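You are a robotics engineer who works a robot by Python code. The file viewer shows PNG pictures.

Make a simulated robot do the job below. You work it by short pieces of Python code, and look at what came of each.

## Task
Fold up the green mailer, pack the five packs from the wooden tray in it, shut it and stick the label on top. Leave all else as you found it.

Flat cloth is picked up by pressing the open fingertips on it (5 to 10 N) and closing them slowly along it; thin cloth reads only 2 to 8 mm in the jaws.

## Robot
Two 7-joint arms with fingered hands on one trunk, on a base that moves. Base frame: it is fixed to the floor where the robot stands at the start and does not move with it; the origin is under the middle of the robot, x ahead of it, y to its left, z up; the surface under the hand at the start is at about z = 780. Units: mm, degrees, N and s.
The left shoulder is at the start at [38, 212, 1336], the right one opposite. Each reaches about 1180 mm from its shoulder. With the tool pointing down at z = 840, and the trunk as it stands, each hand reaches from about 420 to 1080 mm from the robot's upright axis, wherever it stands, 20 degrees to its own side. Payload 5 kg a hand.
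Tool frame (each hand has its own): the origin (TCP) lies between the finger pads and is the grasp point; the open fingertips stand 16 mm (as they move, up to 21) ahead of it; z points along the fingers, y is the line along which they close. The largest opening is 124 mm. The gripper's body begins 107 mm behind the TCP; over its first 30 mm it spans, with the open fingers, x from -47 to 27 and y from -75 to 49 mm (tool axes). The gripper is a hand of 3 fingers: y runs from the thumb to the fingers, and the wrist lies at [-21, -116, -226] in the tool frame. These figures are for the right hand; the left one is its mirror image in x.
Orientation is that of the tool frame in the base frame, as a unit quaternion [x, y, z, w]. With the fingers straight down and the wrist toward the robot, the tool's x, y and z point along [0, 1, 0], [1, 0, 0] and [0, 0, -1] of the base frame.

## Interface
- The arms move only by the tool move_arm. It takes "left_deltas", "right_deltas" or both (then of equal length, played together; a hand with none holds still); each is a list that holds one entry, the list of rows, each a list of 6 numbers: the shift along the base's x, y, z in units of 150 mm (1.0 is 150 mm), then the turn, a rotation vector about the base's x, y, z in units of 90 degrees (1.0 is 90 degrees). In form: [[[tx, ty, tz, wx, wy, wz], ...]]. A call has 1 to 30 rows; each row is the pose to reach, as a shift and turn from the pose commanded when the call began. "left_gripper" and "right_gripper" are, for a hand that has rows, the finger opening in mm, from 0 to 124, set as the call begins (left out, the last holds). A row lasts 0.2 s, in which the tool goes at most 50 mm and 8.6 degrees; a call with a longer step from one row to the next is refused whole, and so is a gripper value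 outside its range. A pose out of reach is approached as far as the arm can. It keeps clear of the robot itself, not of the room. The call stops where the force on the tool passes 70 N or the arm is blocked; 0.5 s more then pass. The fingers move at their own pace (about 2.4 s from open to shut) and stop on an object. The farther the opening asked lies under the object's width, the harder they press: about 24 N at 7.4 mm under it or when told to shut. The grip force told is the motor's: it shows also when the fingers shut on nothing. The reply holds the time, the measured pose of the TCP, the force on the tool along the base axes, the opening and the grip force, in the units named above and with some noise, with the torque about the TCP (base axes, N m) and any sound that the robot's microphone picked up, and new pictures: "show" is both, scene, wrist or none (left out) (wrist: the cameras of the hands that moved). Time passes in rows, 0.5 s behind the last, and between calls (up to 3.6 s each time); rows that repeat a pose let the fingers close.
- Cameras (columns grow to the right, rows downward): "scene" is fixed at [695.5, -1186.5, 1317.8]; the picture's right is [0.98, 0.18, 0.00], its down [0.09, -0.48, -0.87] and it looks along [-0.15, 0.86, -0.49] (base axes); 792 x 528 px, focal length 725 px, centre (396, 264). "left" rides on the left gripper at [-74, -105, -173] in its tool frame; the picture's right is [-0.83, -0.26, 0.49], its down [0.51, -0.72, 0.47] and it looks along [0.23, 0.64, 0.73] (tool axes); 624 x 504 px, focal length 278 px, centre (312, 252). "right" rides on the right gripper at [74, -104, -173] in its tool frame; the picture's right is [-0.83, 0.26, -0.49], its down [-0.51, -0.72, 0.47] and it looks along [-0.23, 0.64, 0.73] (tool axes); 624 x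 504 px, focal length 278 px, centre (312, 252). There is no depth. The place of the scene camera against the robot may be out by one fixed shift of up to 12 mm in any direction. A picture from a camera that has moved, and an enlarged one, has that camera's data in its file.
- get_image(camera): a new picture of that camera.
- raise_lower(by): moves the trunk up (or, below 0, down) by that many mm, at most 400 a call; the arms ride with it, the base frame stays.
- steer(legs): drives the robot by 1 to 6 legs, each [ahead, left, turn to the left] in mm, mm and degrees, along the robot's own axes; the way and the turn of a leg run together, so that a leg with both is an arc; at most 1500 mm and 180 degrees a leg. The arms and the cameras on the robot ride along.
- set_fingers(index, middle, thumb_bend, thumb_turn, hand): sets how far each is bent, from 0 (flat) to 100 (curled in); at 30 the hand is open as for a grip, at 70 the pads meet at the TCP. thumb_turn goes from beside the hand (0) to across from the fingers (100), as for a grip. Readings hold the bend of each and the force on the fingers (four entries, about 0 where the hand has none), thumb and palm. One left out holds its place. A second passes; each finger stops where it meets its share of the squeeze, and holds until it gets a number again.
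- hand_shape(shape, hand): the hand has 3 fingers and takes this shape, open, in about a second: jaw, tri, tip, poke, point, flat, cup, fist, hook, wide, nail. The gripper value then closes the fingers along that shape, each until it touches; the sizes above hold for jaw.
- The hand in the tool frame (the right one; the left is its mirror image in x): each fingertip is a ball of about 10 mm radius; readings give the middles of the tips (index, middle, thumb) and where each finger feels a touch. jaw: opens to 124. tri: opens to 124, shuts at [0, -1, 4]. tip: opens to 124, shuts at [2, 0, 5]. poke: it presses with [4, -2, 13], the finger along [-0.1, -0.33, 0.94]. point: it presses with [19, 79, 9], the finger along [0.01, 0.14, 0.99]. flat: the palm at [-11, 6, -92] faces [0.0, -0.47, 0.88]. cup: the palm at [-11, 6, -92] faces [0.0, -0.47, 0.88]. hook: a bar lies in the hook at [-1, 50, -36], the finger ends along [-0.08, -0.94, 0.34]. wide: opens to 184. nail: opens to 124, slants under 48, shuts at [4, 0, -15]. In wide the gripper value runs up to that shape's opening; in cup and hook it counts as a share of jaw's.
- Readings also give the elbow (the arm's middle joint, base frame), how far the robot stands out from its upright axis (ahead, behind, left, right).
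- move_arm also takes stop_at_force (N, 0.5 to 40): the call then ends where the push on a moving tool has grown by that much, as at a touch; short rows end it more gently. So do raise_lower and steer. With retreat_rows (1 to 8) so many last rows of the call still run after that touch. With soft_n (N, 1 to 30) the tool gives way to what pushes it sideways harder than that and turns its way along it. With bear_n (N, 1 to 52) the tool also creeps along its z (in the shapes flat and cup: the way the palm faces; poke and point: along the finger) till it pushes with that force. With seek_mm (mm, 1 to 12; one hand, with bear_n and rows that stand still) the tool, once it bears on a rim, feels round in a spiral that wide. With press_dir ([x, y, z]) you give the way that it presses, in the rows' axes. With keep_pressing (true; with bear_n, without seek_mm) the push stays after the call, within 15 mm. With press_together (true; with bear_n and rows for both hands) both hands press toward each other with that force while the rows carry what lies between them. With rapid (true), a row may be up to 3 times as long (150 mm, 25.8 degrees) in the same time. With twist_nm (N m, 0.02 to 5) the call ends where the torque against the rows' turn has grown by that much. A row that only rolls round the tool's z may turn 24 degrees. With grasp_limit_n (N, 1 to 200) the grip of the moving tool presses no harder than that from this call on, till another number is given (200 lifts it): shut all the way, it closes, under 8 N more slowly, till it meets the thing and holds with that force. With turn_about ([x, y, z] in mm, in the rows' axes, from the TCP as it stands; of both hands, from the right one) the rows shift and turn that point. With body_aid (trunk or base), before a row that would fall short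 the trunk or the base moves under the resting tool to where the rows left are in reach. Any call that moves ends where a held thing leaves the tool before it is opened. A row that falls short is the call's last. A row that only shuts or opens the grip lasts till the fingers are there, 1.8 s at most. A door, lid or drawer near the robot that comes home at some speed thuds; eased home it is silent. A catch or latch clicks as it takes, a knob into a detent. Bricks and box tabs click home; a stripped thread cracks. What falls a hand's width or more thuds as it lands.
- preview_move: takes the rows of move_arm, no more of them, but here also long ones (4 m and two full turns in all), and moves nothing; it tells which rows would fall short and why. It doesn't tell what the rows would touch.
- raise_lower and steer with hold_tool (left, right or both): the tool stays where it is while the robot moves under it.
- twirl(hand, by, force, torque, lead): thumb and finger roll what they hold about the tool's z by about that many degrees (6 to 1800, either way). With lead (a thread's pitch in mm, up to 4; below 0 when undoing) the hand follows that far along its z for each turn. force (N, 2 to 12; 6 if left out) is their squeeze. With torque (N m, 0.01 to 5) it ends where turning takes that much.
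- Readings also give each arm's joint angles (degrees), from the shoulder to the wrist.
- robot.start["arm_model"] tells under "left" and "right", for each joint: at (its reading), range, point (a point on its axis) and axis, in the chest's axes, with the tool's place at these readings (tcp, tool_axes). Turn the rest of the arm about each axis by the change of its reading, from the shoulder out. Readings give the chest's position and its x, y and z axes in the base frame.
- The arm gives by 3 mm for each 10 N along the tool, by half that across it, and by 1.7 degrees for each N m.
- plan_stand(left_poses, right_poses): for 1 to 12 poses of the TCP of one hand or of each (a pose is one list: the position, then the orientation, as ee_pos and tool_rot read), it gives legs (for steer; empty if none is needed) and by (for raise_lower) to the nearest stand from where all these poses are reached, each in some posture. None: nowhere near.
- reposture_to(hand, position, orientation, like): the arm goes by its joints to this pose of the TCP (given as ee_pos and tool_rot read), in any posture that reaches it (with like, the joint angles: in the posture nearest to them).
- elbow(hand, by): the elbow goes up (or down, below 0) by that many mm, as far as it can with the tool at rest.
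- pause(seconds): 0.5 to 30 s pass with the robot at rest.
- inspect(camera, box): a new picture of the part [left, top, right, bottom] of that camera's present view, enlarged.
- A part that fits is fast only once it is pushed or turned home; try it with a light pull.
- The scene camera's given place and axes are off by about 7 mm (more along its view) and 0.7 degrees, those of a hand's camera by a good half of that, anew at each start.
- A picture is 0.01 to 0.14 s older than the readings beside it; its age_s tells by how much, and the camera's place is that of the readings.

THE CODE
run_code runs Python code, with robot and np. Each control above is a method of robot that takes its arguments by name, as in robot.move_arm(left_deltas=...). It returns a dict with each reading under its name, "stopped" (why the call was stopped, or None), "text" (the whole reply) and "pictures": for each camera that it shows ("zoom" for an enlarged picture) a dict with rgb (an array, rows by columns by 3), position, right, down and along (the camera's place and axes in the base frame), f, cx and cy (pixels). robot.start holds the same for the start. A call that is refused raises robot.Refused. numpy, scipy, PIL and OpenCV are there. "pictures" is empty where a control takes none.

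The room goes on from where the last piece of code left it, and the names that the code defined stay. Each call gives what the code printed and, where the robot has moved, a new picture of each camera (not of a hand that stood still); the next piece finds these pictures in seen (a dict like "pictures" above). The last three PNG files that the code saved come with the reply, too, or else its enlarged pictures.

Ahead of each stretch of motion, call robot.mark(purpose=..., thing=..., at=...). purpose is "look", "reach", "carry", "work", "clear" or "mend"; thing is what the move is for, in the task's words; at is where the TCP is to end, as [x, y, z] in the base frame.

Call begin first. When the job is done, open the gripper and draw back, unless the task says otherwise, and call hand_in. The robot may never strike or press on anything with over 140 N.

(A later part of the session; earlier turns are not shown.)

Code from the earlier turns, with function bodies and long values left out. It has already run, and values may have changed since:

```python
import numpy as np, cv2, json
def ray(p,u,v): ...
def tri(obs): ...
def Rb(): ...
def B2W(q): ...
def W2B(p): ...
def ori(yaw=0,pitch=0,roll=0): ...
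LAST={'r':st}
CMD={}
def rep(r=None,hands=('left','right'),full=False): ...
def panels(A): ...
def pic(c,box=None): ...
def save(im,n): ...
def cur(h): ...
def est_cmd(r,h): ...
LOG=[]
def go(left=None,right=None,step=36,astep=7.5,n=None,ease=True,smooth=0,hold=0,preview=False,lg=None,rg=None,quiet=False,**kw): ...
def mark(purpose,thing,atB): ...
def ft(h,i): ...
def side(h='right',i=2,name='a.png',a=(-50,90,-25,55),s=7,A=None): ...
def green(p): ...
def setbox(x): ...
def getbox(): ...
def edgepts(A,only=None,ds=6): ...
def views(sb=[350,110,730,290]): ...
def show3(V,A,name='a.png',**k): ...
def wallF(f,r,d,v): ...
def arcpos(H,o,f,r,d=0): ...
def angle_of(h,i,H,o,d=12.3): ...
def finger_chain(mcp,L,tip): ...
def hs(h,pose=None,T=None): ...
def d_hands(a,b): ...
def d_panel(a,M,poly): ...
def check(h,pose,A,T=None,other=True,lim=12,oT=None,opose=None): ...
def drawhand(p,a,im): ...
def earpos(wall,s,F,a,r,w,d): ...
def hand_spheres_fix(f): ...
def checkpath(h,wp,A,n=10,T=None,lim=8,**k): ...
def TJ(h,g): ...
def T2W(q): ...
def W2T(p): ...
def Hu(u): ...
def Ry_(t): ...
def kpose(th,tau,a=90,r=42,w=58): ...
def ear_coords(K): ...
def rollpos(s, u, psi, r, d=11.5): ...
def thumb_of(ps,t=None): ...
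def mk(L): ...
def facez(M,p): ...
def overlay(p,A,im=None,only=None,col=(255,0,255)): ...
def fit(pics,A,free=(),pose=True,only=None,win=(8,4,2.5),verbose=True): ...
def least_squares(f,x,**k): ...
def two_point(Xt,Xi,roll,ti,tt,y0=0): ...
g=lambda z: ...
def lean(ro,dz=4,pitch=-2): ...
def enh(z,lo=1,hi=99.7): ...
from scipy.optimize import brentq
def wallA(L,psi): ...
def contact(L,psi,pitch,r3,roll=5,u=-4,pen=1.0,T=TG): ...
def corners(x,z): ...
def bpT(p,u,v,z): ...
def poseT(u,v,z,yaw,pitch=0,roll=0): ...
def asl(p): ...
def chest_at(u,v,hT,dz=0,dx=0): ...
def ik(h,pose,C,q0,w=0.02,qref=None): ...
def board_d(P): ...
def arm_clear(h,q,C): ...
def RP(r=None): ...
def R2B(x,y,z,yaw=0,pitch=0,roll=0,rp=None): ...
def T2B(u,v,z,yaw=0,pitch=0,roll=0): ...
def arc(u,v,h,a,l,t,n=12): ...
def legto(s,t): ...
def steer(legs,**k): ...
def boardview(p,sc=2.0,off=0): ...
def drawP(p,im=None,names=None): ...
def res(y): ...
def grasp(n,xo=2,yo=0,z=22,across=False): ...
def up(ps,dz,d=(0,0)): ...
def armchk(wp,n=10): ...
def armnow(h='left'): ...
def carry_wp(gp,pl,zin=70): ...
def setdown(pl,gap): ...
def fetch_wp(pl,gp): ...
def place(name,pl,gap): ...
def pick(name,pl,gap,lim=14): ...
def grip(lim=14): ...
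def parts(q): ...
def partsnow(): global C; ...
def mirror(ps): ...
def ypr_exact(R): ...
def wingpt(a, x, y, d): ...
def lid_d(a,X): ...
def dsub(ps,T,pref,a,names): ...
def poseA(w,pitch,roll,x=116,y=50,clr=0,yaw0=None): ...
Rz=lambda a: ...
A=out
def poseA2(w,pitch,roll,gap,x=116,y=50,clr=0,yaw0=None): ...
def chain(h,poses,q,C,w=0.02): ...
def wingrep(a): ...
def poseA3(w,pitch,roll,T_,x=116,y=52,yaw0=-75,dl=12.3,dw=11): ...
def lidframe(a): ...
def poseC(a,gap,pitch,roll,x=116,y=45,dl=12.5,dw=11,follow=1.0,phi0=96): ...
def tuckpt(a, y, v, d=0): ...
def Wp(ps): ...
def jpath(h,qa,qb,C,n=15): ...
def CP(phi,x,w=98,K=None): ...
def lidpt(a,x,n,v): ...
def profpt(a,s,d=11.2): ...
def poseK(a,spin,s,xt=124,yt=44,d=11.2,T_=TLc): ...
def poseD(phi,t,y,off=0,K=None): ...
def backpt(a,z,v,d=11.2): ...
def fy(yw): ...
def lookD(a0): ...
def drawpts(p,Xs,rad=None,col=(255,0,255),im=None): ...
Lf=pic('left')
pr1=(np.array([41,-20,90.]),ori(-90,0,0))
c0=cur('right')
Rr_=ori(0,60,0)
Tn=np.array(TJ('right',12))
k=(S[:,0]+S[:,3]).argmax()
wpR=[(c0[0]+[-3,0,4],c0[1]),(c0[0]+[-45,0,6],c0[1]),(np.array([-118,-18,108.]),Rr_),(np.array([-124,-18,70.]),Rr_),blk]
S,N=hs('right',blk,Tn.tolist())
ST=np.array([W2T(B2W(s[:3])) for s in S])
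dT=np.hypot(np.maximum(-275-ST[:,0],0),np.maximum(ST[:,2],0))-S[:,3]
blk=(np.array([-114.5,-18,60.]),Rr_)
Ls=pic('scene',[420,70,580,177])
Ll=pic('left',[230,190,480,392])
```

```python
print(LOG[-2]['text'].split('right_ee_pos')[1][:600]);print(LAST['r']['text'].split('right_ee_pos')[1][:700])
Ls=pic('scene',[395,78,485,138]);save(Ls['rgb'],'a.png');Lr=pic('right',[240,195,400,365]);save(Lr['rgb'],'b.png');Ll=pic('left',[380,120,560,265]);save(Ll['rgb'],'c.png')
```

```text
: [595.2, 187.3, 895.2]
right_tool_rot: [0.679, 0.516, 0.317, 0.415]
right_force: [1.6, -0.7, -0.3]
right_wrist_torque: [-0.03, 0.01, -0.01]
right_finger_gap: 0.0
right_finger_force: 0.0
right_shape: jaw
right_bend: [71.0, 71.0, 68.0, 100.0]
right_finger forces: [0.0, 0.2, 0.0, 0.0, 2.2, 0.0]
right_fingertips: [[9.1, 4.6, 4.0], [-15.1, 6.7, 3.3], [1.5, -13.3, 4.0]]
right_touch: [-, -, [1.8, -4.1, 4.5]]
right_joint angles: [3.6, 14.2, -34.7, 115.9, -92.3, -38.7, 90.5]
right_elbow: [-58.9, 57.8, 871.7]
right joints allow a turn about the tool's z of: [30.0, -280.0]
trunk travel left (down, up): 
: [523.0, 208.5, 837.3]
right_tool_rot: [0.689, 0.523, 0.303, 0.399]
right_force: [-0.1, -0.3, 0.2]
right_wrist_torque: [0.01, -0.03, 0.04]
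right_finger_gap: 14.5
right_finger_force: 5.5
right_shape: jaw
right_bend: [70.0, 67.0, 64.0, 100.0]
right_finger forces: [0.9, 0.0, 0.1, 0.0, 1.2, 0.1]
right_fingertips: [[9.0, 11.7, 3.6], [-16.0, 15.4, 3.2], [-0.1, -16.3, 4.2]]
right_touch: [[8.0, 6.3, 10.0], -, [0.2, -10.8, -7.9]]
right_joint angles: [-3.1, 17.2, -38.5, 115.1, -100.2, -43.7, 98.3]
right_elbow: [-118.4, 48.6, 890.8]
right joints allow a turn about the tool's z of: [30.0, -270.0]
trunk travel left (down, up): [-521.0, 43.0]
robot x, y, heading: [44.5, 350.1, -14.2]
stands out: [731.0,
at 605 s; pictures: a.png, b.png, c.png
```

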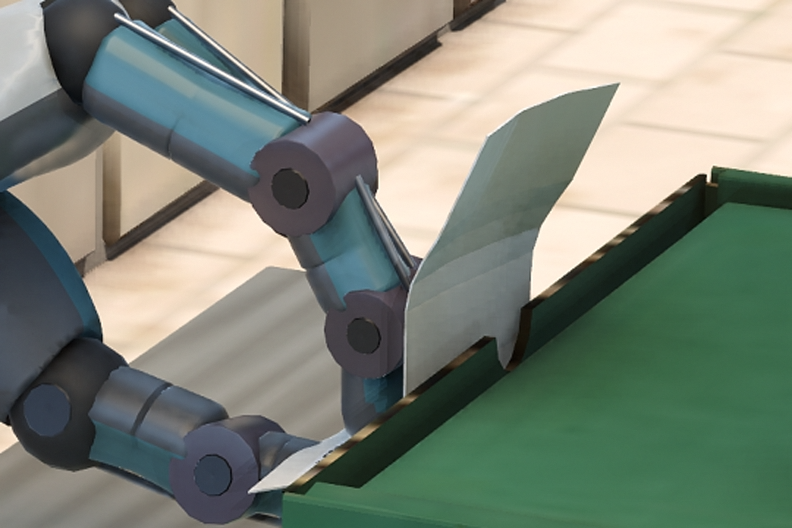

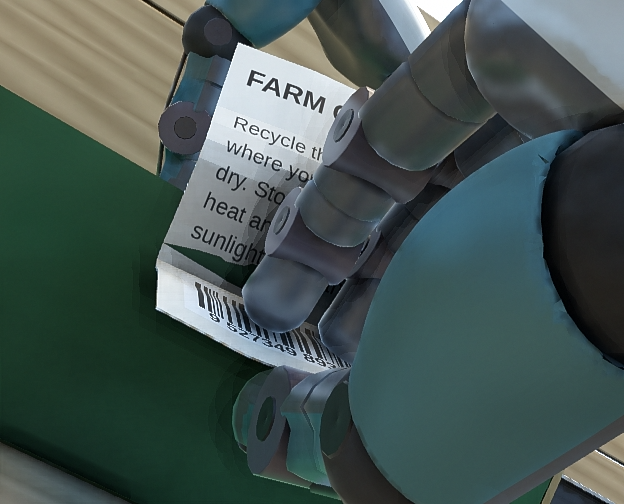

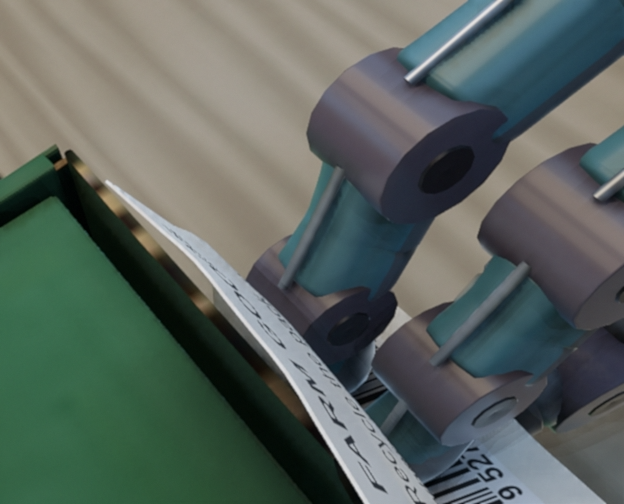

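```python
mark('mend','label',cur('right')[0])
r=go(right=[cur('right')],n=1,hold=3,rg=0,grasp_limit_n=10)
print(r['right_fingertips'],r['right_touch'],r['right_finger_force'])
Ls=pic('scene',[395,78,485,138]);save(Ls['rgb'],'a.png');Lr=pic('right',[240,195,400,365]);save(Lr['rgb'],'b.png')
```

```text
t 605.9 stopped: None []
right B [-113.2  -20.1   56.9] ypr [-0.1 60.2  0. ] F [-1.2  0.3  1.9] gap 10.5 ff [3.9, 1.7, 0.1, 0.0, 2.2, 0.1] bend [71.0, 70.0, 66.0, 100.0]
   tips [[-105.8, -10.3, 62.8], [-104.7, -36.8, 66.5], [-117.7, -20.0, 46.8]] elb [-687. -342.  108.] q [-3.2, 17.2, -38.5, 115.2, -100.1, -43.6, 98.2]
TEXT: ["right joints allow a turn about the tool's z of: [30.0, -270.0]"]
[[9.8, 8.8, 3.4], [-16.7, 12.6, 2.6], [0.1, -11.0, 1.1]] [[6.8, 1.9, 7.4], [-10.2, 8.1, 13.8], [1.9, -4.7, -6.2]] 10.3
at 606 s; pictures: scene, right, a.png, b.png
```

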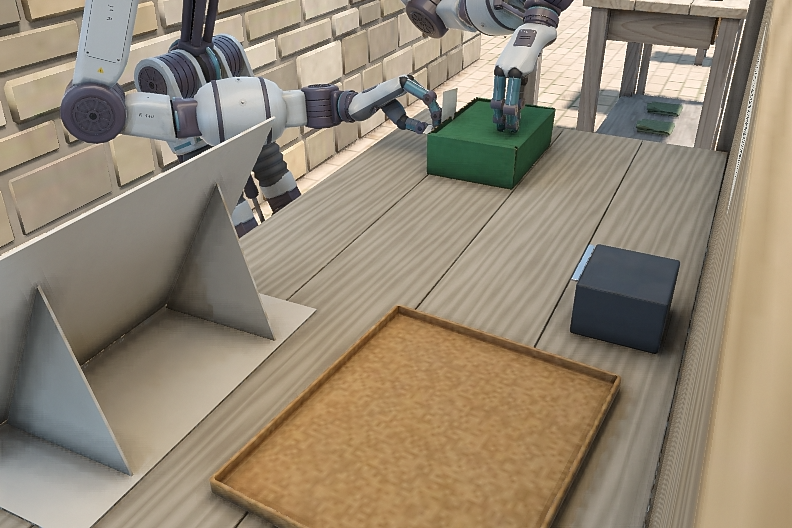

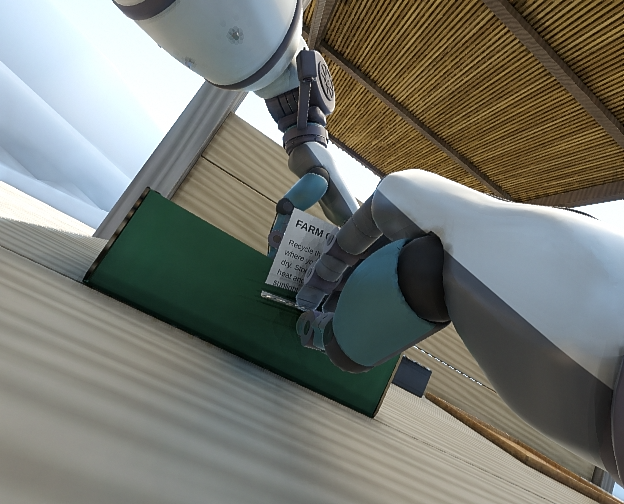

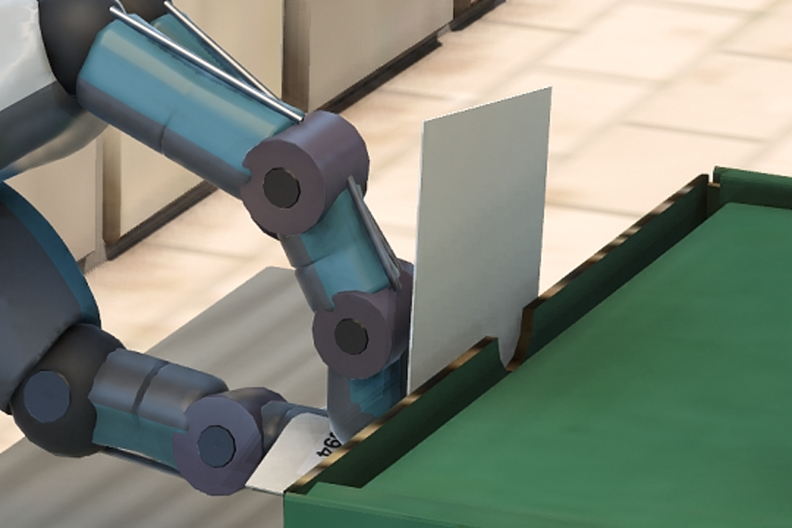

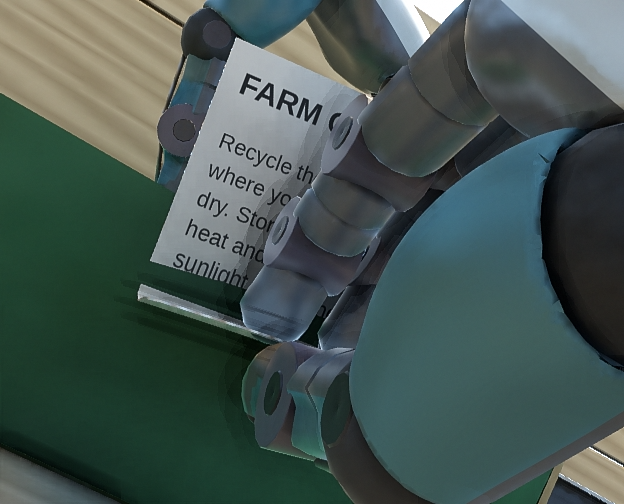

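```python
Lr2=pic('right',[250,265,330,330]);Ll=pic('left',[400,110,580,255]);save(np.hstack([Lr2['rgb'],Ll['rgb']]),'a.png')
X,res_=tri([(Ls,551,87),(Lr,234,39)]);print('far-left corner',np.round(W2B(X),1),res_)
for nm,px in(('farR',(424,121)),('R at wall top',(409,392)),('nearR',(246,488))):
    o,d=ray(Ls,*px);oB=W2B(o);dB=Rb().T@d;print(nm,np.round(oB+dB*(-57-oB[1])/dB[1],1))
for nm,px in(('farL',(234,39)),('L lower',(151,261)),('fold?',(139,290))):
    o,d=ray(Lr,*px);oB=W2B(o);dB=Rb().T@d;print(nm,np.round(oB+dB*(18-oB[1])/dB[1],1))
V=[pic('scene',[380,60,620,220]),pic('left'),pic('right')]
a=fit(V,dict(A),free=('F','K'),only=('base','F','K','L','R'),win=(6,3,2));print([np.round((panels(a)['F'][0]@np.array([-84-z,0,0,1]))[:3],1) for z in(40,60,78)])
```

```text
far-left corner [-89.3  31.6 126.3] [[-0.5, -1.7], [-0.3, 1.0]]
farR [-83.9 -57.  142.4]
R at wall top [-85.5 -57.   81.9]
nearR [-124.2  -57.    54.1]
farL [ 47.   18.  168.4]
L lower [-70.   18.   61.7]
fold? [-77.6  18.   52.9]
box [638.67 197.78 -15.77] {'F': 88.1, 'K': 86.8} n [214, 58, 126] med 0.57
[array([-86.5,   0. ,  41.1]), array([-87.2,   0. ,  61.1]), array([-87.8,   0. ,  79.1])]
at 606 s; pictures: a.png
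```

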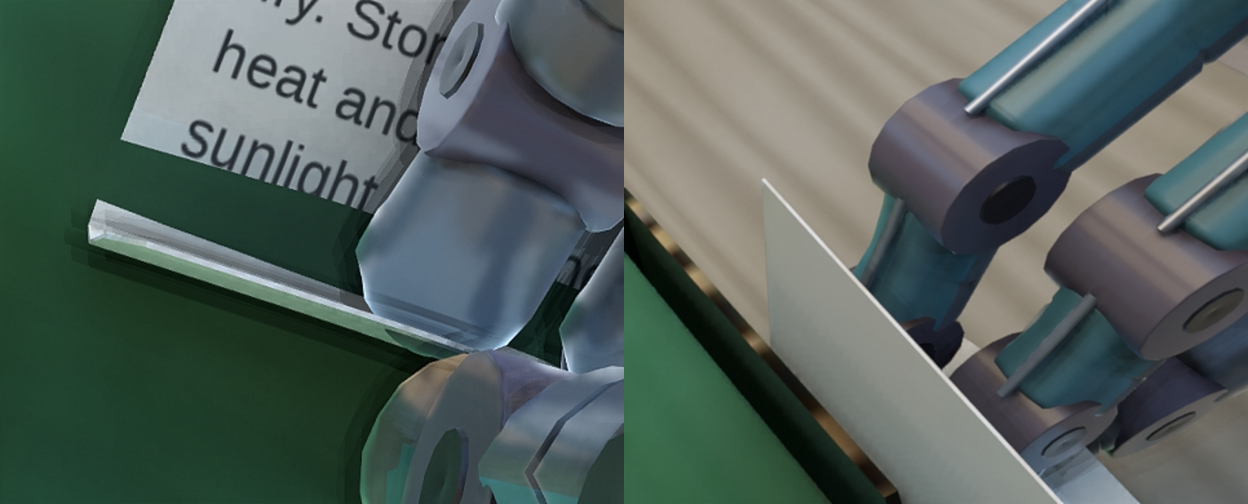

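```python
CMD['right']=est_cmd(LAST['r'],'right');c0=cur('right')
mark('mend','label',c0[0]+[-22,0,26])
r=go(right=[(c0[0]+[-22,0,26],c0[1])],n=7,ease=False,stop_at_force=5)
print(r['right_fingertips'],r['right_touch'],r['right_finger_force'])
Ls=pic('scene',[380,70,500,150]);save(Ls['rgb'],'a.png');Lr=pic('right',[220,195,400,365]);save(Lr['rgb'],'b.png')
```

```text
t 607.8 stopped: None []
right B [-137.4  -20.5   81.6] ypr [ 0.2 60.   0. ] F [-0.5 -0.2 -0.4] gap 2.6 ff [0.8, 0.4, 0.1, 0.1, 1.5, 0.0] bend [71.0, 70.0, 68.0, 100.0]
   tips [[-130.4, -12.0, 84.6], [-128.9, -36.5, 87.3], [-139.9, -21.6, 70.7]] elb [-708. -350.  116.] q [-5.8, 17.4, -38.7, 119.6, -99.2, -43.5, 94.7]
TEXT: ["right joints allow a turn about the tool's z of: [30.0, -270.0]"]
[[8.5, 6.1, 4.6], [-16.1, 9.1, 4.4], [-1.1, -10.7, 3.2]] [[7.1, -2.6, 4.3], [-10.8, 1.3, 4.2], [1.4, -2.2, 3.2]] 4.7
at 608 s; pictures: scene, right, a.png, b.png
```

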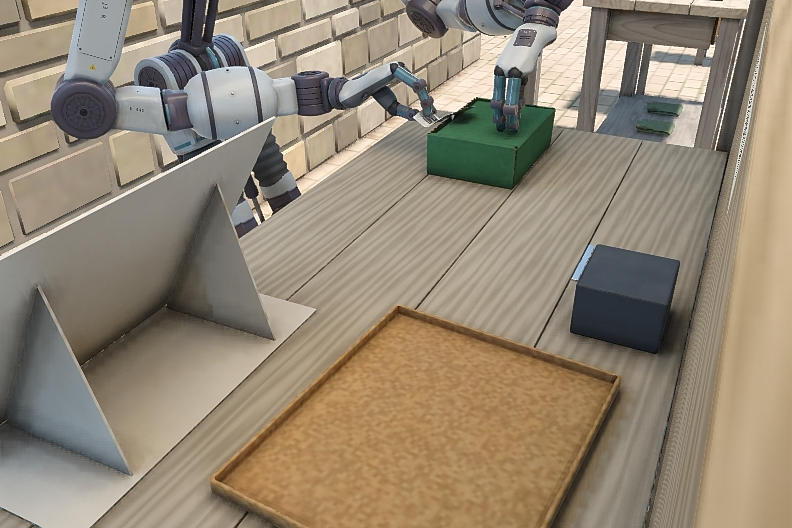

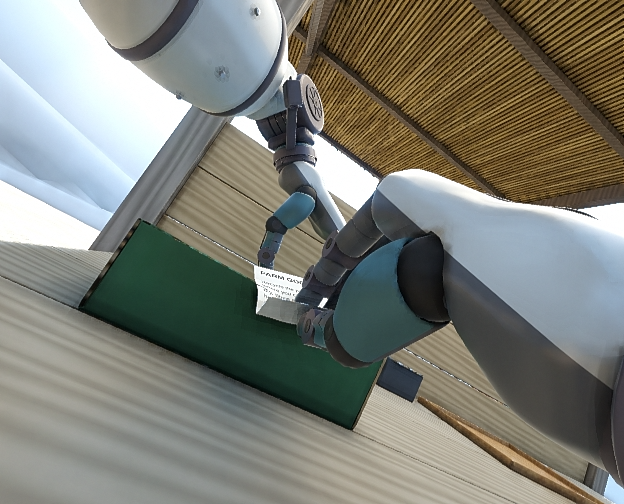

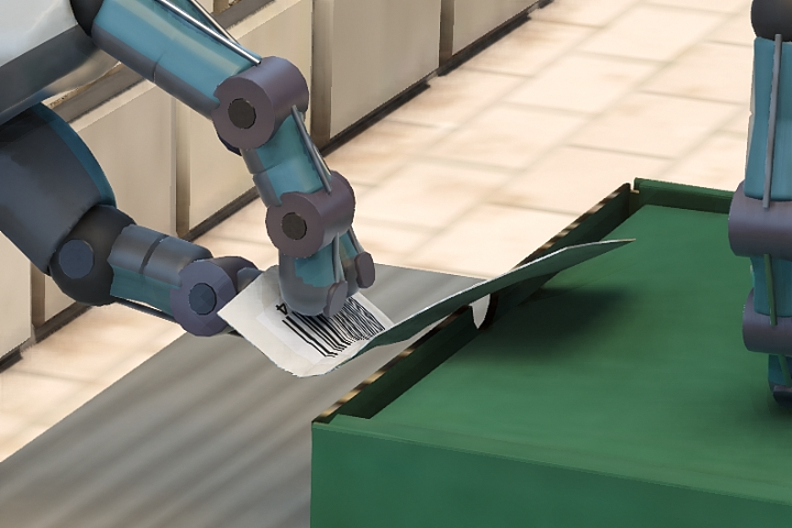

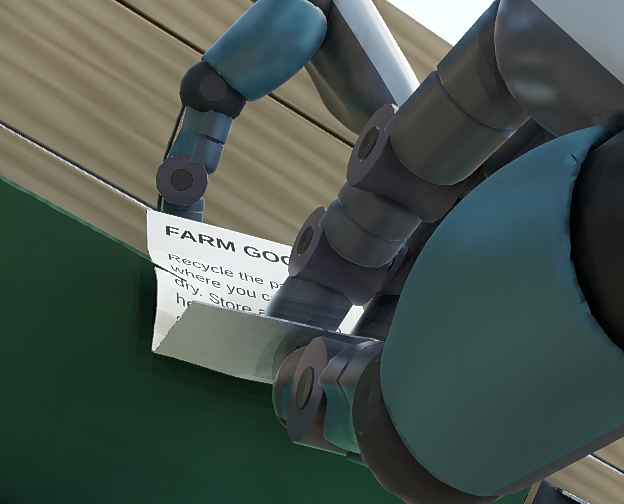

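```python
CMD['left']=est_cmd(LAST['r'],'left');cl_=cur('left');c0=cur('right')
HOV=(np.array([-25,-20,188.]),ori(0,63,0))
mark('mend','label',HOV[0])
r=go(right=[(np.array([-132,-20,140.]),ori(0,61,0)),(np.array([-105,-20,186.]),ori(0,62,0)),HOV],left=[(cl_[0]+[0,4,35],cl_[1]),(np.array([42,72,170.]),ori(-83,11,0))],n=13,smooth=.5,rg=0)
print(r['right_fingertips'],r['right_touch'],r['right_finger_force'])
Ls=pic('scene',[400,20,620,167]);Ll=pic('left',[230,130,480,332]);Lr=pic('right',[190,270,350,399])
save(Ls['rgb'],'a.png');save(np.hstack([Ll['rgb'],Lr['rgb']]),'b.png')
```

```text
t 610.9 stopped: None []
left B [ 42.   72.1 168.9] ypr [-82.9  10.5   0.1] F [-1.1 -1.   0.6] gap 35.7 ff [0.1, 0.1, 0.0, 0.1, 0.0, 0.1] bend [59.0, 58.0, 58.0, 100.0]
   tips [[37.7, 44.6, 170.3], [60.5, 45.3, 168.9], [38.8, 99.0, 161.0]] elb [-321.  425.  220.] q [50.0, 29.4, -29.9, 99.2, 78.9, -80.9, -46.5]
right B [-26.  -19.2 188. ] ypr [-0.4 62.4  0.3] F [ 0.2 -0.7  0.2] gap 2.1 ff [2.3, 1.1, 0.1, 0.0, 2.3, 0.0] bend [71.0, 70.0, 69.0, 100.0]
   tips [[-19.6, -11.0, 191.1], [-18.0, -35.3, 194.0], [-28.5, -19.9, 177.3]] elb [-608. -317.   91.] q [6.9, 13.6, -35.2, 123.4, -77.5, -40.5, 73.4]
TEXT: ["left joints allow a turn about the tool's z of: [150.0, -130.0]", "right joints allow a turn about the tool's z of: [30.0, -290.0]"]
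[[8.2, 5.7, 4.3], [-16.1, 9.1, 4.4], [-0.7, -10.6, 2.8]] [[5.7, -1.8, 3.0], [-11.3, 1.7, 3.7], [1.4, -0.4, 3.0]] 7.2
at 611 s; pictures: scene, right, left, a.png, b.png
```

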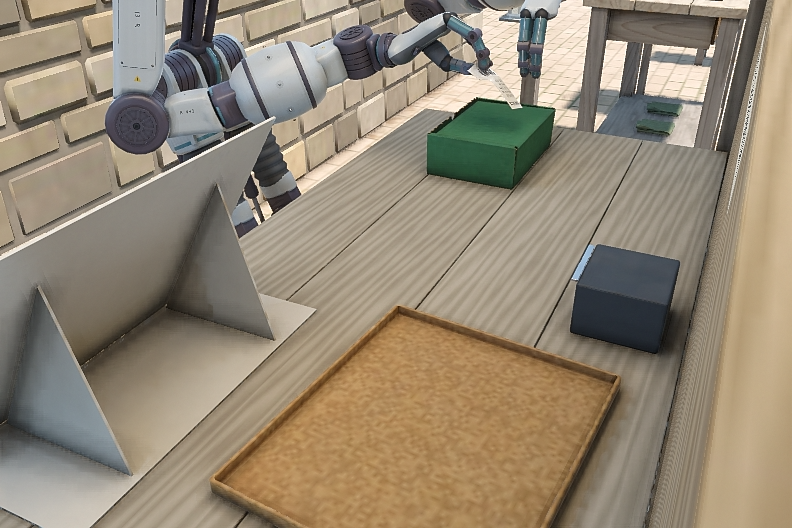

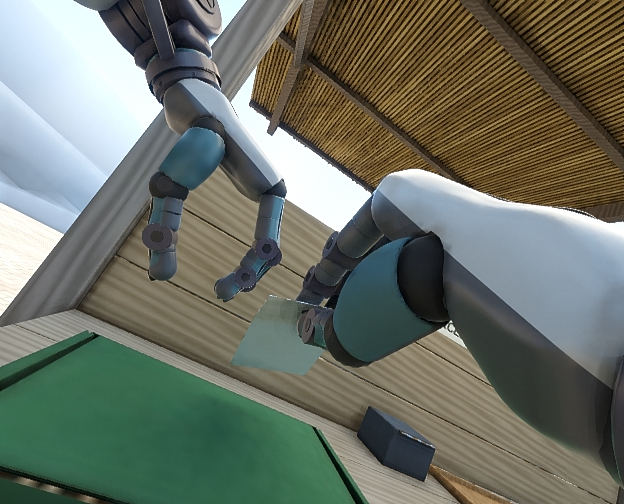

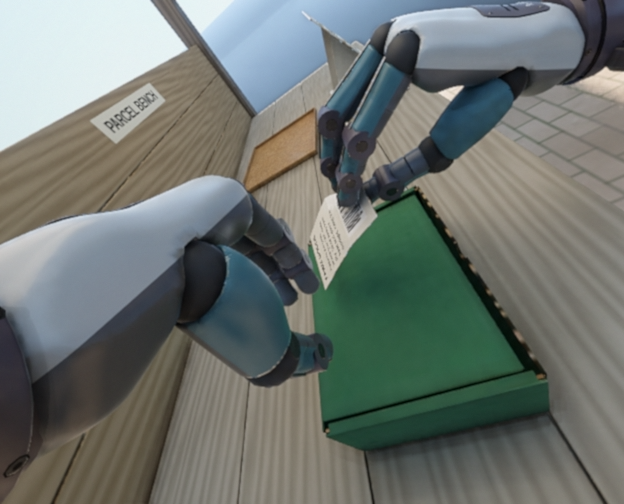

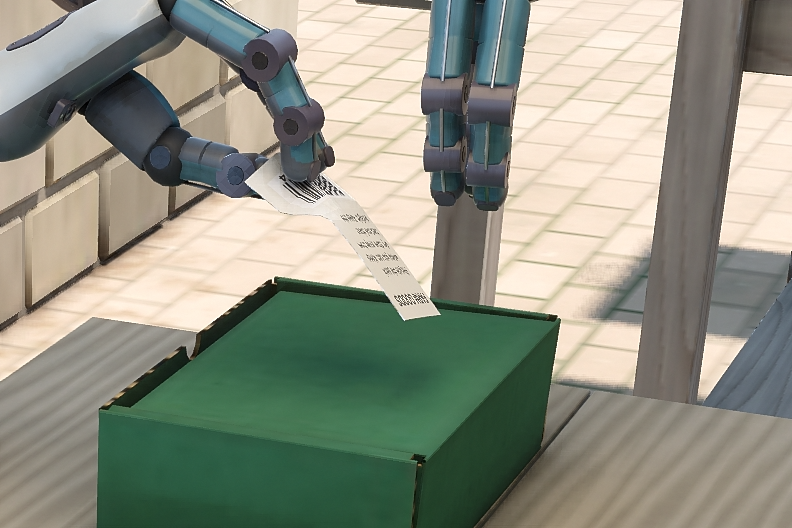

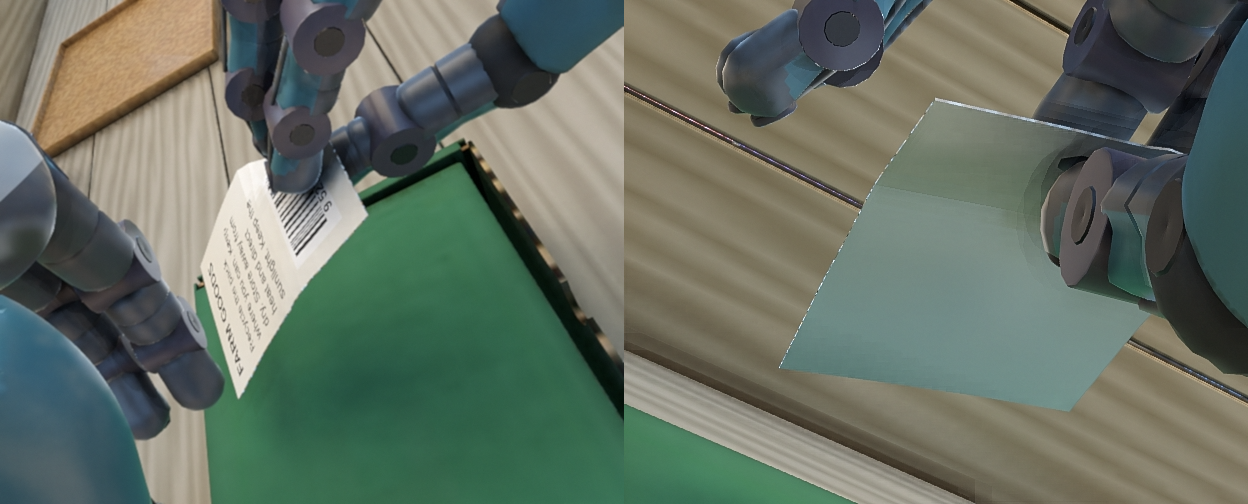

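```python
LP={}
for nm,obs in{'farL':[(Ls,440,316),(Ll,239,399),(Lr,155,367)],'farR':[(Ls,404,320),(Ll,201,277),(Lr,446,410)],'nearL':[(Ll,368,212),(Lr,311,99)]}.items():
    X,res_=tri(obs);LP[nm]=W2B(X);print(nm,np.round(W2B(X),1),res_)
o,d=ray(Ls,247,181);oB=W2B(o);dB=Rb().T@d
s_=brentq(lambda s:np.linalg.norm(oB+dB*s-LP['nearL'])-75.7,np.linalg.norm(LP['nearL']-oB)-120,np.linalg.norm(LP['nearL']-oB)-20);LP['nearR']=oB+dB*s_;print('nearR',np.round(LP['nearR'],1))
nm_=(LP['nearL']+LP['nearR'])/2;fm_=(LP['farL']+LP['farR'])/2;print(np.round(nm_,1),np.round(fm_,1))
wn=LP['nearL']-LP['nearR'];wf=LP['farL']-LP['farR'];print(np.round(wn/np.linalg.norm(wn),3),np.round(wf/np.linalg.norm(wf),3))
V=[pic('scene',[380,60,620,220]),pic('left'),pic('right')]
b0=getbox();a=fit(V,dict(A),free=('F','K'),only=('base','F','K','L','R'),win=(6,3,2))
```

```text
farL [ 51.6   5.9 112.2] [[-0.2, -2.0], [-1.1, 0.5], [-1.0, 5.2]]
farR [ 54.6 -65.2 130. ] [[1.6, -0.4], [-0.5, -6.5], [-10.5, 5.2]]
nearL [-35.5  20.6 183.8] [[0.3, 1.1], [1.8, -0.7]]
nearR [-37.8 -55.  187.1]
[-36.6 -17.2 185.4] [ 53.1 -29.7 121.1]
[ 0.031  0.999 -0.043] [-0.041  0.969 -0.243]
box [637.22 198.08 -15.56] {'F': 89.3, 'K': 86.1} n [213, 84, 5] med 0.44
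at 611 s; pictures: 945_zoom.png
```

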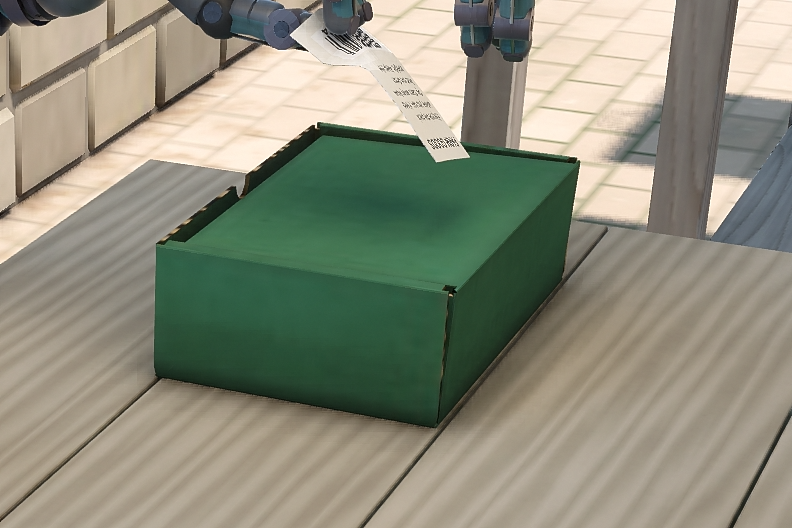

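```python
Rr_=ori(1.5,63,0)
wpR=[(np.array([-17,-18,162.]),Rr_),(np.array([-18,-18.5,150.]),Rr_),(np.array([-26,-19.5,134.]),Rr_),(np.array([-32,-20,123.]),Rr_)]
Rl_=ori(-90,3,0);overL=(np.array([42,-18,122.]),Rl_)
wpL=[(np.array([44,62,174.]),ori(-84,10,0)),(np.array([45,25,163.]),ori(-88,5,0)),(np.array([44,-12,143.]),Rl_),overL]
mark('carry','label',wpR[-1][0])
r=go(left=wpL,right=wpR,n=13,smooth=.25)
Ls=pic('scene',[420,60,580,167]);Ll=pic('left',[250,240,470,418])
save(Ls['rgb'],'a.png');save(Ll['rgb'],'b.png')
```

```text
t 613.8 stopped: None []
left B [ 41.8 -17.6 123.5] ypr [-89.7   2.7  -0.2] F [ 0.5 -0.1  0.2] gap 35.7 ff [0.0, 0.0, 0.0, 0.0, 0.0, 0.1] bend [59.0, 58.0, 58.0, 100.0]
   tips [[34.3, -44.3, 121.3], [57.0, -46.1, 119.5], [41.8, 10.3, 119.4]] elb [-280.  361.  220.] q [54.4, 21.5, -40.4, 93.9, 70.7, -82.6, -46.4]
right B [-33.9 -18.1 123.4] ypr [ 1.3 62.6  0.2] F [-0.3 -0.1 -0.5] gap 0.2 ff [3.1, 1.6, 0.0, 0.0, 4.0, 0.0] bend [71.0, 70.0, 69.0, 100.0]
   tips [[-26.9, -9.4, 125.9], [-25.3, -33.1, 128.7], [-36.5, -18.3, 113.0]] elb [-622. -333.   93.] q [4.9, 15.7, -35.8, 116.9, -88.6, -38.8, 88.3]
TEXT: ["left joints allow a turn about the tool's z of: [150.0, -120.0]", "right joints allow a turn about the tool's z of: [30.0, -280.0]"]
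at 614 s; pictures: scene, right, left, a.png, b.png
```

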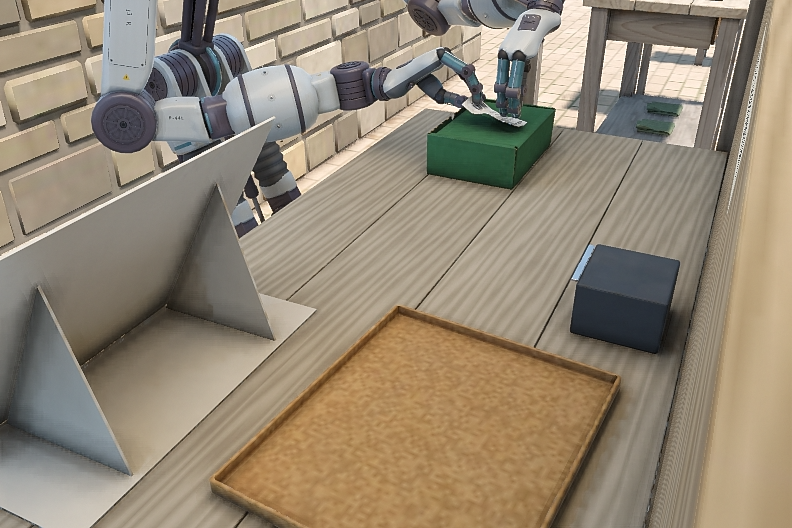

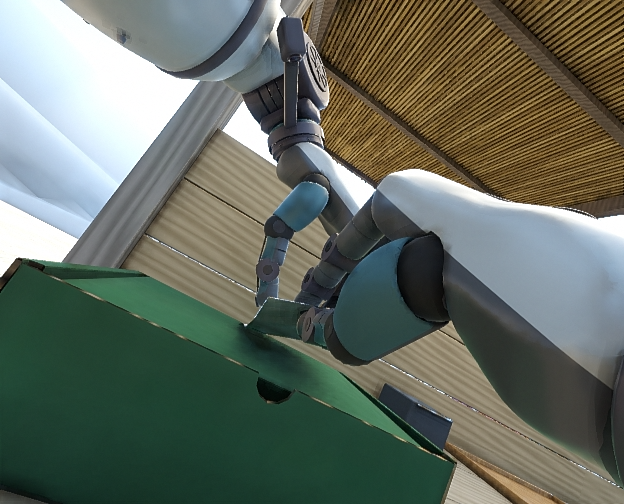

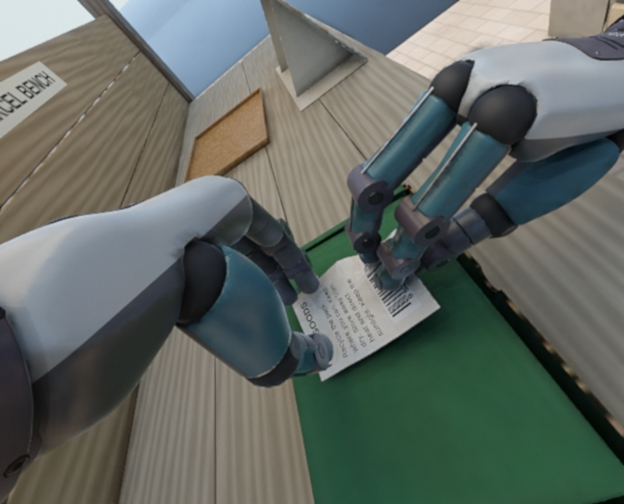

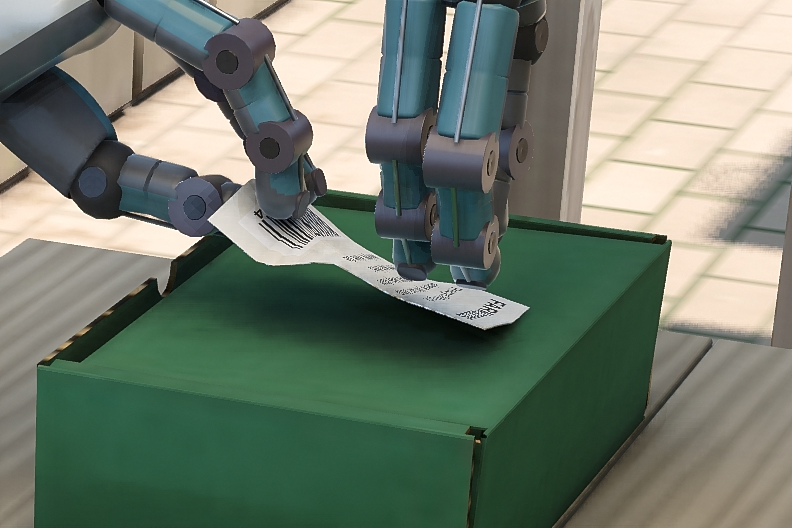

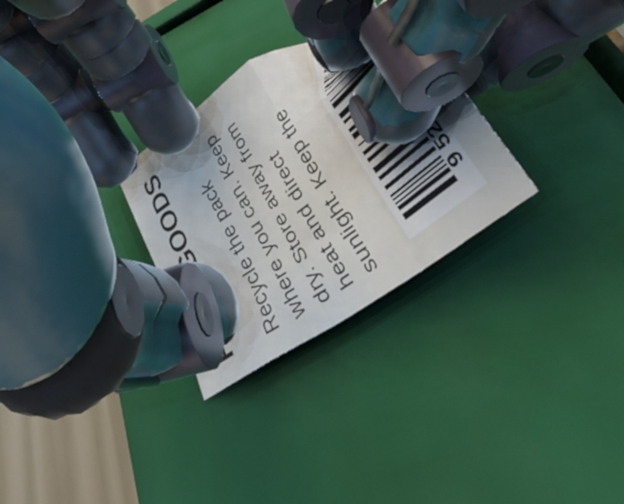

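```python
for nm,obs in{'farL':[(Ls,530,307),(Ll,204,400)],'farR':[(Ls,484,329),(Ll,120,185)]}.items():
    X,res_=tri(obs);LP[nm]=W2B(X);print(nm,np.round(W2B(X),1),res_)
o,d=ray(Ll,538,191);oB=W2B(o);dB=Rb().T@d;print('nearL at z=119',np.round(oB+dB*(119-oB[2])/dB[2],1))
```

```text
farL [61.6 18.  80.5] [[-0.8, -0.0], [-0.6, 0.6]]
farR [ 65.  -51.7  94. ] [[1.8, -0.5], [1.8, -1.3]]
nearL at z=119 [-44.1  21.6 119. ]
at 614 s; pictures: none, as the robot has not moved
```

```python
Rl_=ori(-90,3,0)
mark('work','label',[43,-18,95])
r=go(left=[(np.array([43,-18,99.]),Rl_)],right=[(np.array([-29.5,-20,120.]),Rr_)],n=4,quiet=True)
r=go(left=[cur('left')],n=1,hold=7,bear_n=12,keep_pressing=True)
rep(hands=['right'])
Ls=pic('scene',[420,60,580,167]);Ll=pic('left',[250,240,470,418])
save(Ls['rgb'],'a.png');save(Ll['rgb'],'b.png')
```

```text
TEXT: ["left joints allow a turn about the tool's z of: [150.0, -110.0]", "right joints allow a turn about the tool's z of: [40.0, -280.0]"]
!! off target left [-2.2  0.8 -5.6]
t 617.2 stopped: None []
left B [ 40.7 -17.1  97. ] ypr [-89.7   2.4   0.1] F [-0.8 -0.1 12.1] gap 34.8 ff [0.0, 1.8, 0.1, 0.0, 10.0, 0.0] bend [59.0, 59.0, 59.0, 100.0]
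   tips [[33.1, -43.8, 94.6], [56.9, -43.7, 92.9], [40.5, 10.2, 91.2]] elb [-282.  364.  212.] q [53.3, 21.3, -41.0, 92.5, 69.8, -81.0, -48.1]
TEXT: ["left joints allow a turn about the tool's z of: [150.0, -110.0]"]
t 617.2 stopped: None []
right B [-29.5 -18.3 120.1] ypr [ 1.1 62.6  0.4] F [ 0.3 -0.4  0.5] gap 0.2 ff [4.1, 1.1, 0.0, 0.0, 4.4, 0.0] bend [71.0, 70.0, 70.0, 100.0]
   tips [[-23.5, -10.4, 122.1], [-21.6, -34.6, 124.9], [-32.1, -18.4, 109.7]] elb [-616. -335.   93.] q [5.8, 16.2, -36.3, 116.1, -88.5, -39.4, 89.0]
at 617 s; pictures: scene, right, left, a.png, b.png
```

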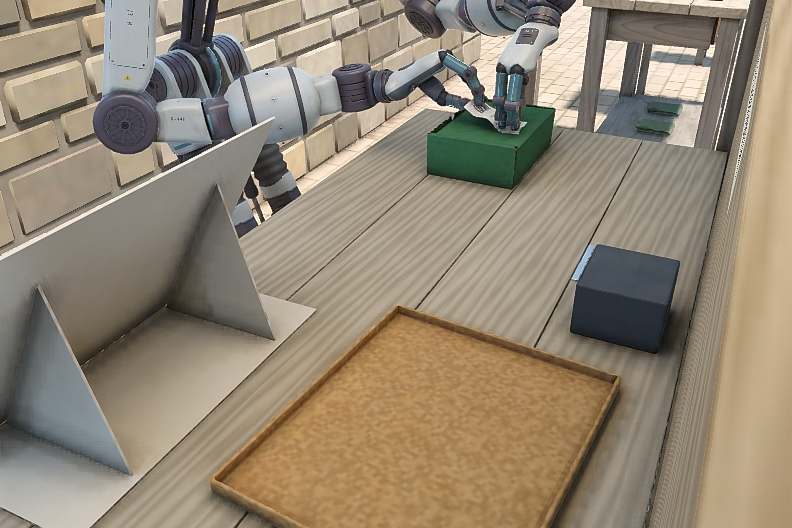

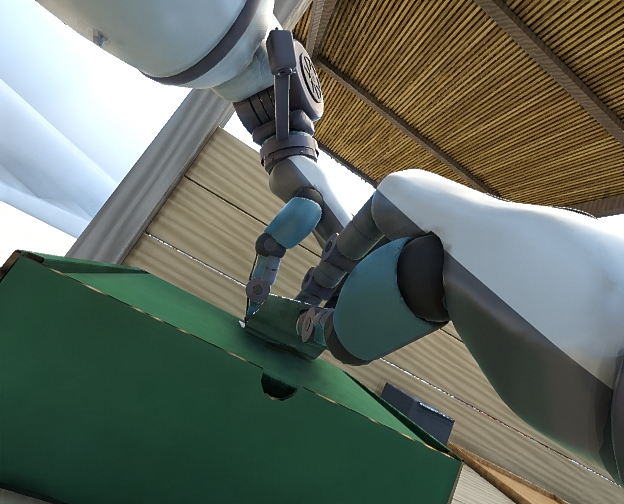

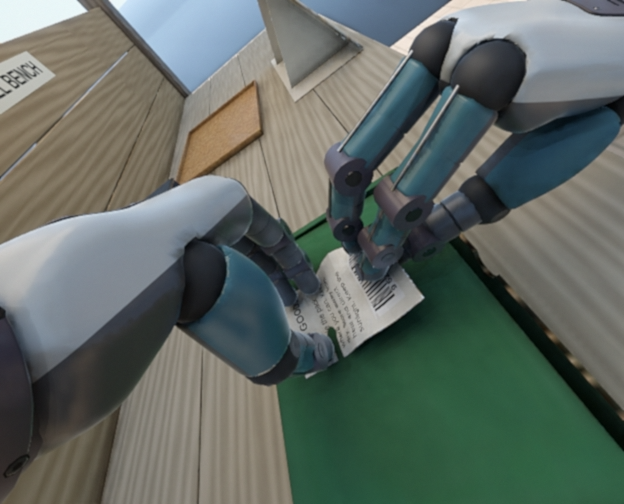

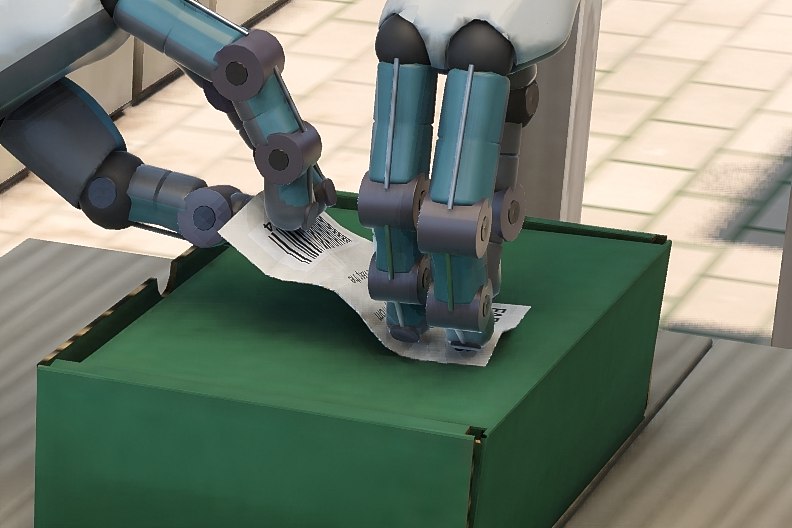

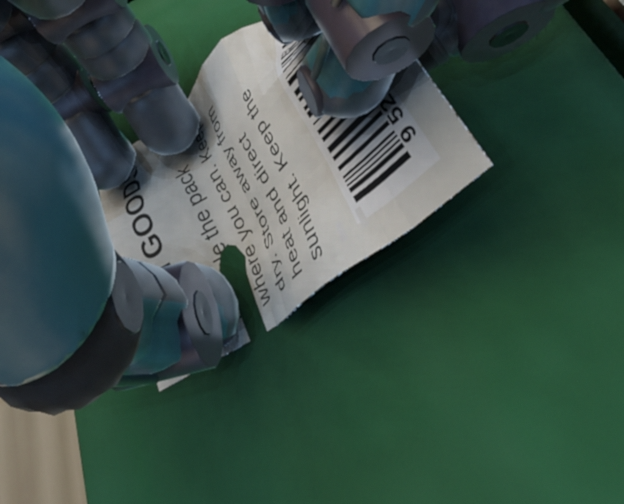

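```python
mark('clear','label',blk[0])
r=go(right=[cur('right')],n=1,rg=30)
print(r['right_fingertips'],r['right_touch']);rep(hands=['left'])
Ls=pic('scene',[420,60,580,167]);Ll=pic('left',[250,240,470,418])
save(Ls['rgb'],'a.png');save(Ll['rgb'],'b.png')
```

```text
t 620.6 stopped: None []
right B [-29.4 -18.  119.7] ypr [ 1.4 62.7  0.2] F [0.3 0.8 0.1] gap 32.4 ff [0.0, 0.0, 0.1, 0.0, 0.4, 0.0] bend [60.0, 61.0, 58.0, 100.0]
   tips [[-13.5, -8.8, 140.1], [-13.8, -33.6, 138.7], [-39.1, -18.4, 93.6]] elb [-616. -335.   93.] q [5.8, 16.1, -36.4, 116.1, -88.5, -39.4, 89.0]
TEXT: ["right joints allow a turn about the tool's z of: [40.0, -280.0]"]
[[8.8, 25.5, 5.0], [-16.0, 23.9, 4.7], [-0.2, -27.7, 3.3]] [None, None, [1.2, -17.1, 3.8]]
t 620.6 stopped: None []
left B [ 41.  -18.3  97.1] ypr [-89.7   2.4   0.1] F [-0.1  0.2 10.9] gap 34.8 ff [0.1, 0.7, 0.0, 0.0, 10.7, 0.0] bend [60.0, 59.0, 60.0, 100.0]
   tips [[33.4, -44.9, 94.7], [57.8, -45.6, 94.0], [40.4, 5.7, 93.2]] elb [-285.  360.  209.] q [53.4, 21.2, -41.1, 92.2, 69.8, -81.0, -48.2]
at 621 s; pictures: scene, right, a.png, b.png
```

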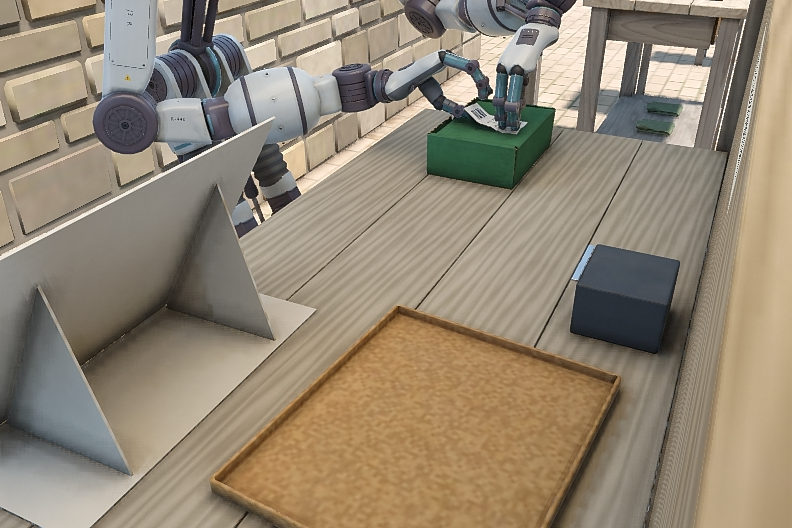

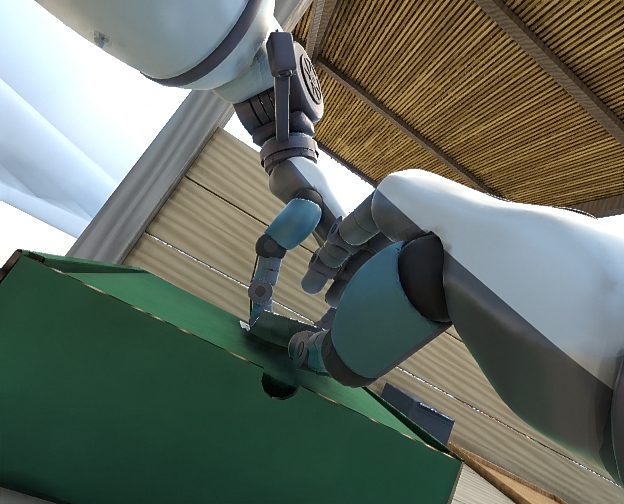

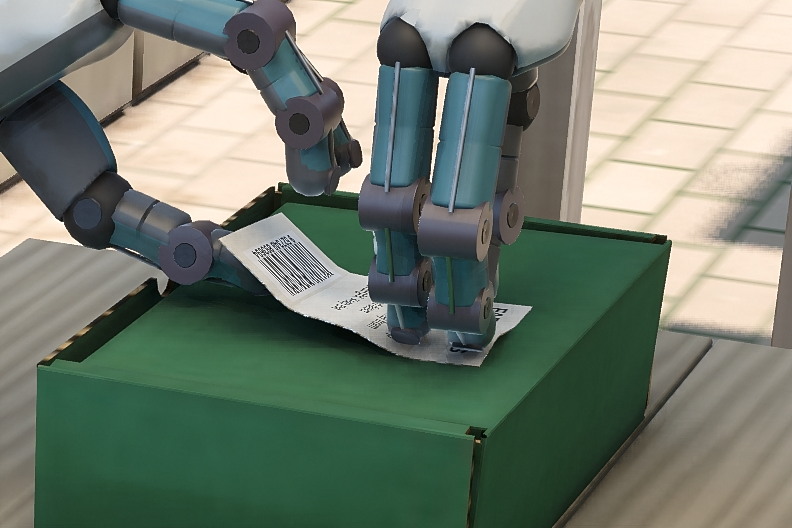

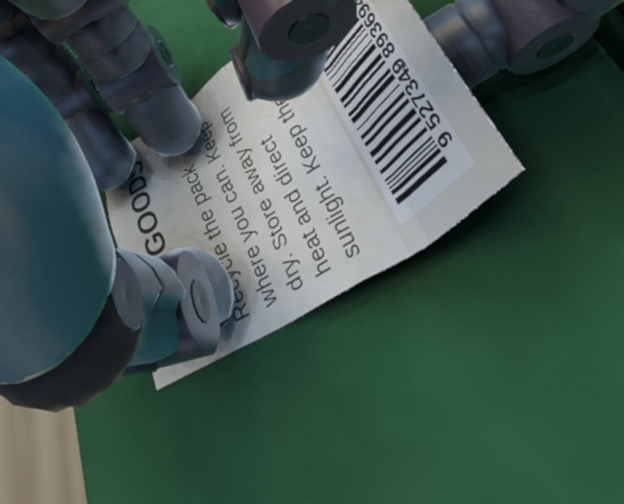

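```python
c0=cur('right')
r=go(right=[(c0[0]+[-48,0,3],c0[1])],n=5)
rep(hands=['left'])
Ls=pic('scene',[420,60,580,167]);Ll=pic('left',[250,240,470,418])
save(Ls['rgb'],'a.png');save(Ll['rgb'],'b.png')
```

```text
t 622.1 stopped: None []
right B [-78.1 -18.1 125.3] ypr [ 1.3 62.6  0.2] F [-1.   1.5 -0.2] gap 29.4 ff [0.0, 0.0, 0.1, 0.0, 0.0, 0.1] bend [60.0, 60.0, 61.0, 100.0]
   tips [[-62.2, -8.9, 145.7], [-62.5, -33.7, 144.3], [-86.8, -17.0, 101.0]] elb [-655. -346.  103.] q [0.9, 17.5, -37.9, 120.3, -91.7, -41.2, 89.4]
TEXT: ["right joints allow a turn about the tool's z of: [30.0, -280.0]"]
t 622.1 stopped: None []
left B [ 40.5 -19.5  95.6] ypr [-89.7   2.3  -0. ] F [-1.  -3.6 13.3] gap 35.0 ff [0.0, 0.0, 0.0, 0.1, 13.3, 0.0] bend [59.0, 59.0, 58.0, 100.0]
   tips [[33.2, -47.6, 91.4], [57.3, -46.9, 92.4], [40.0, 6.2, 91.5]] elb [-285.  360.  209.] q [53.3, 21.2, -41.1, 92.3, 69.7, -81.0, -47.9]
at 622 s; pictures: scene, right, a.png, b.png
```

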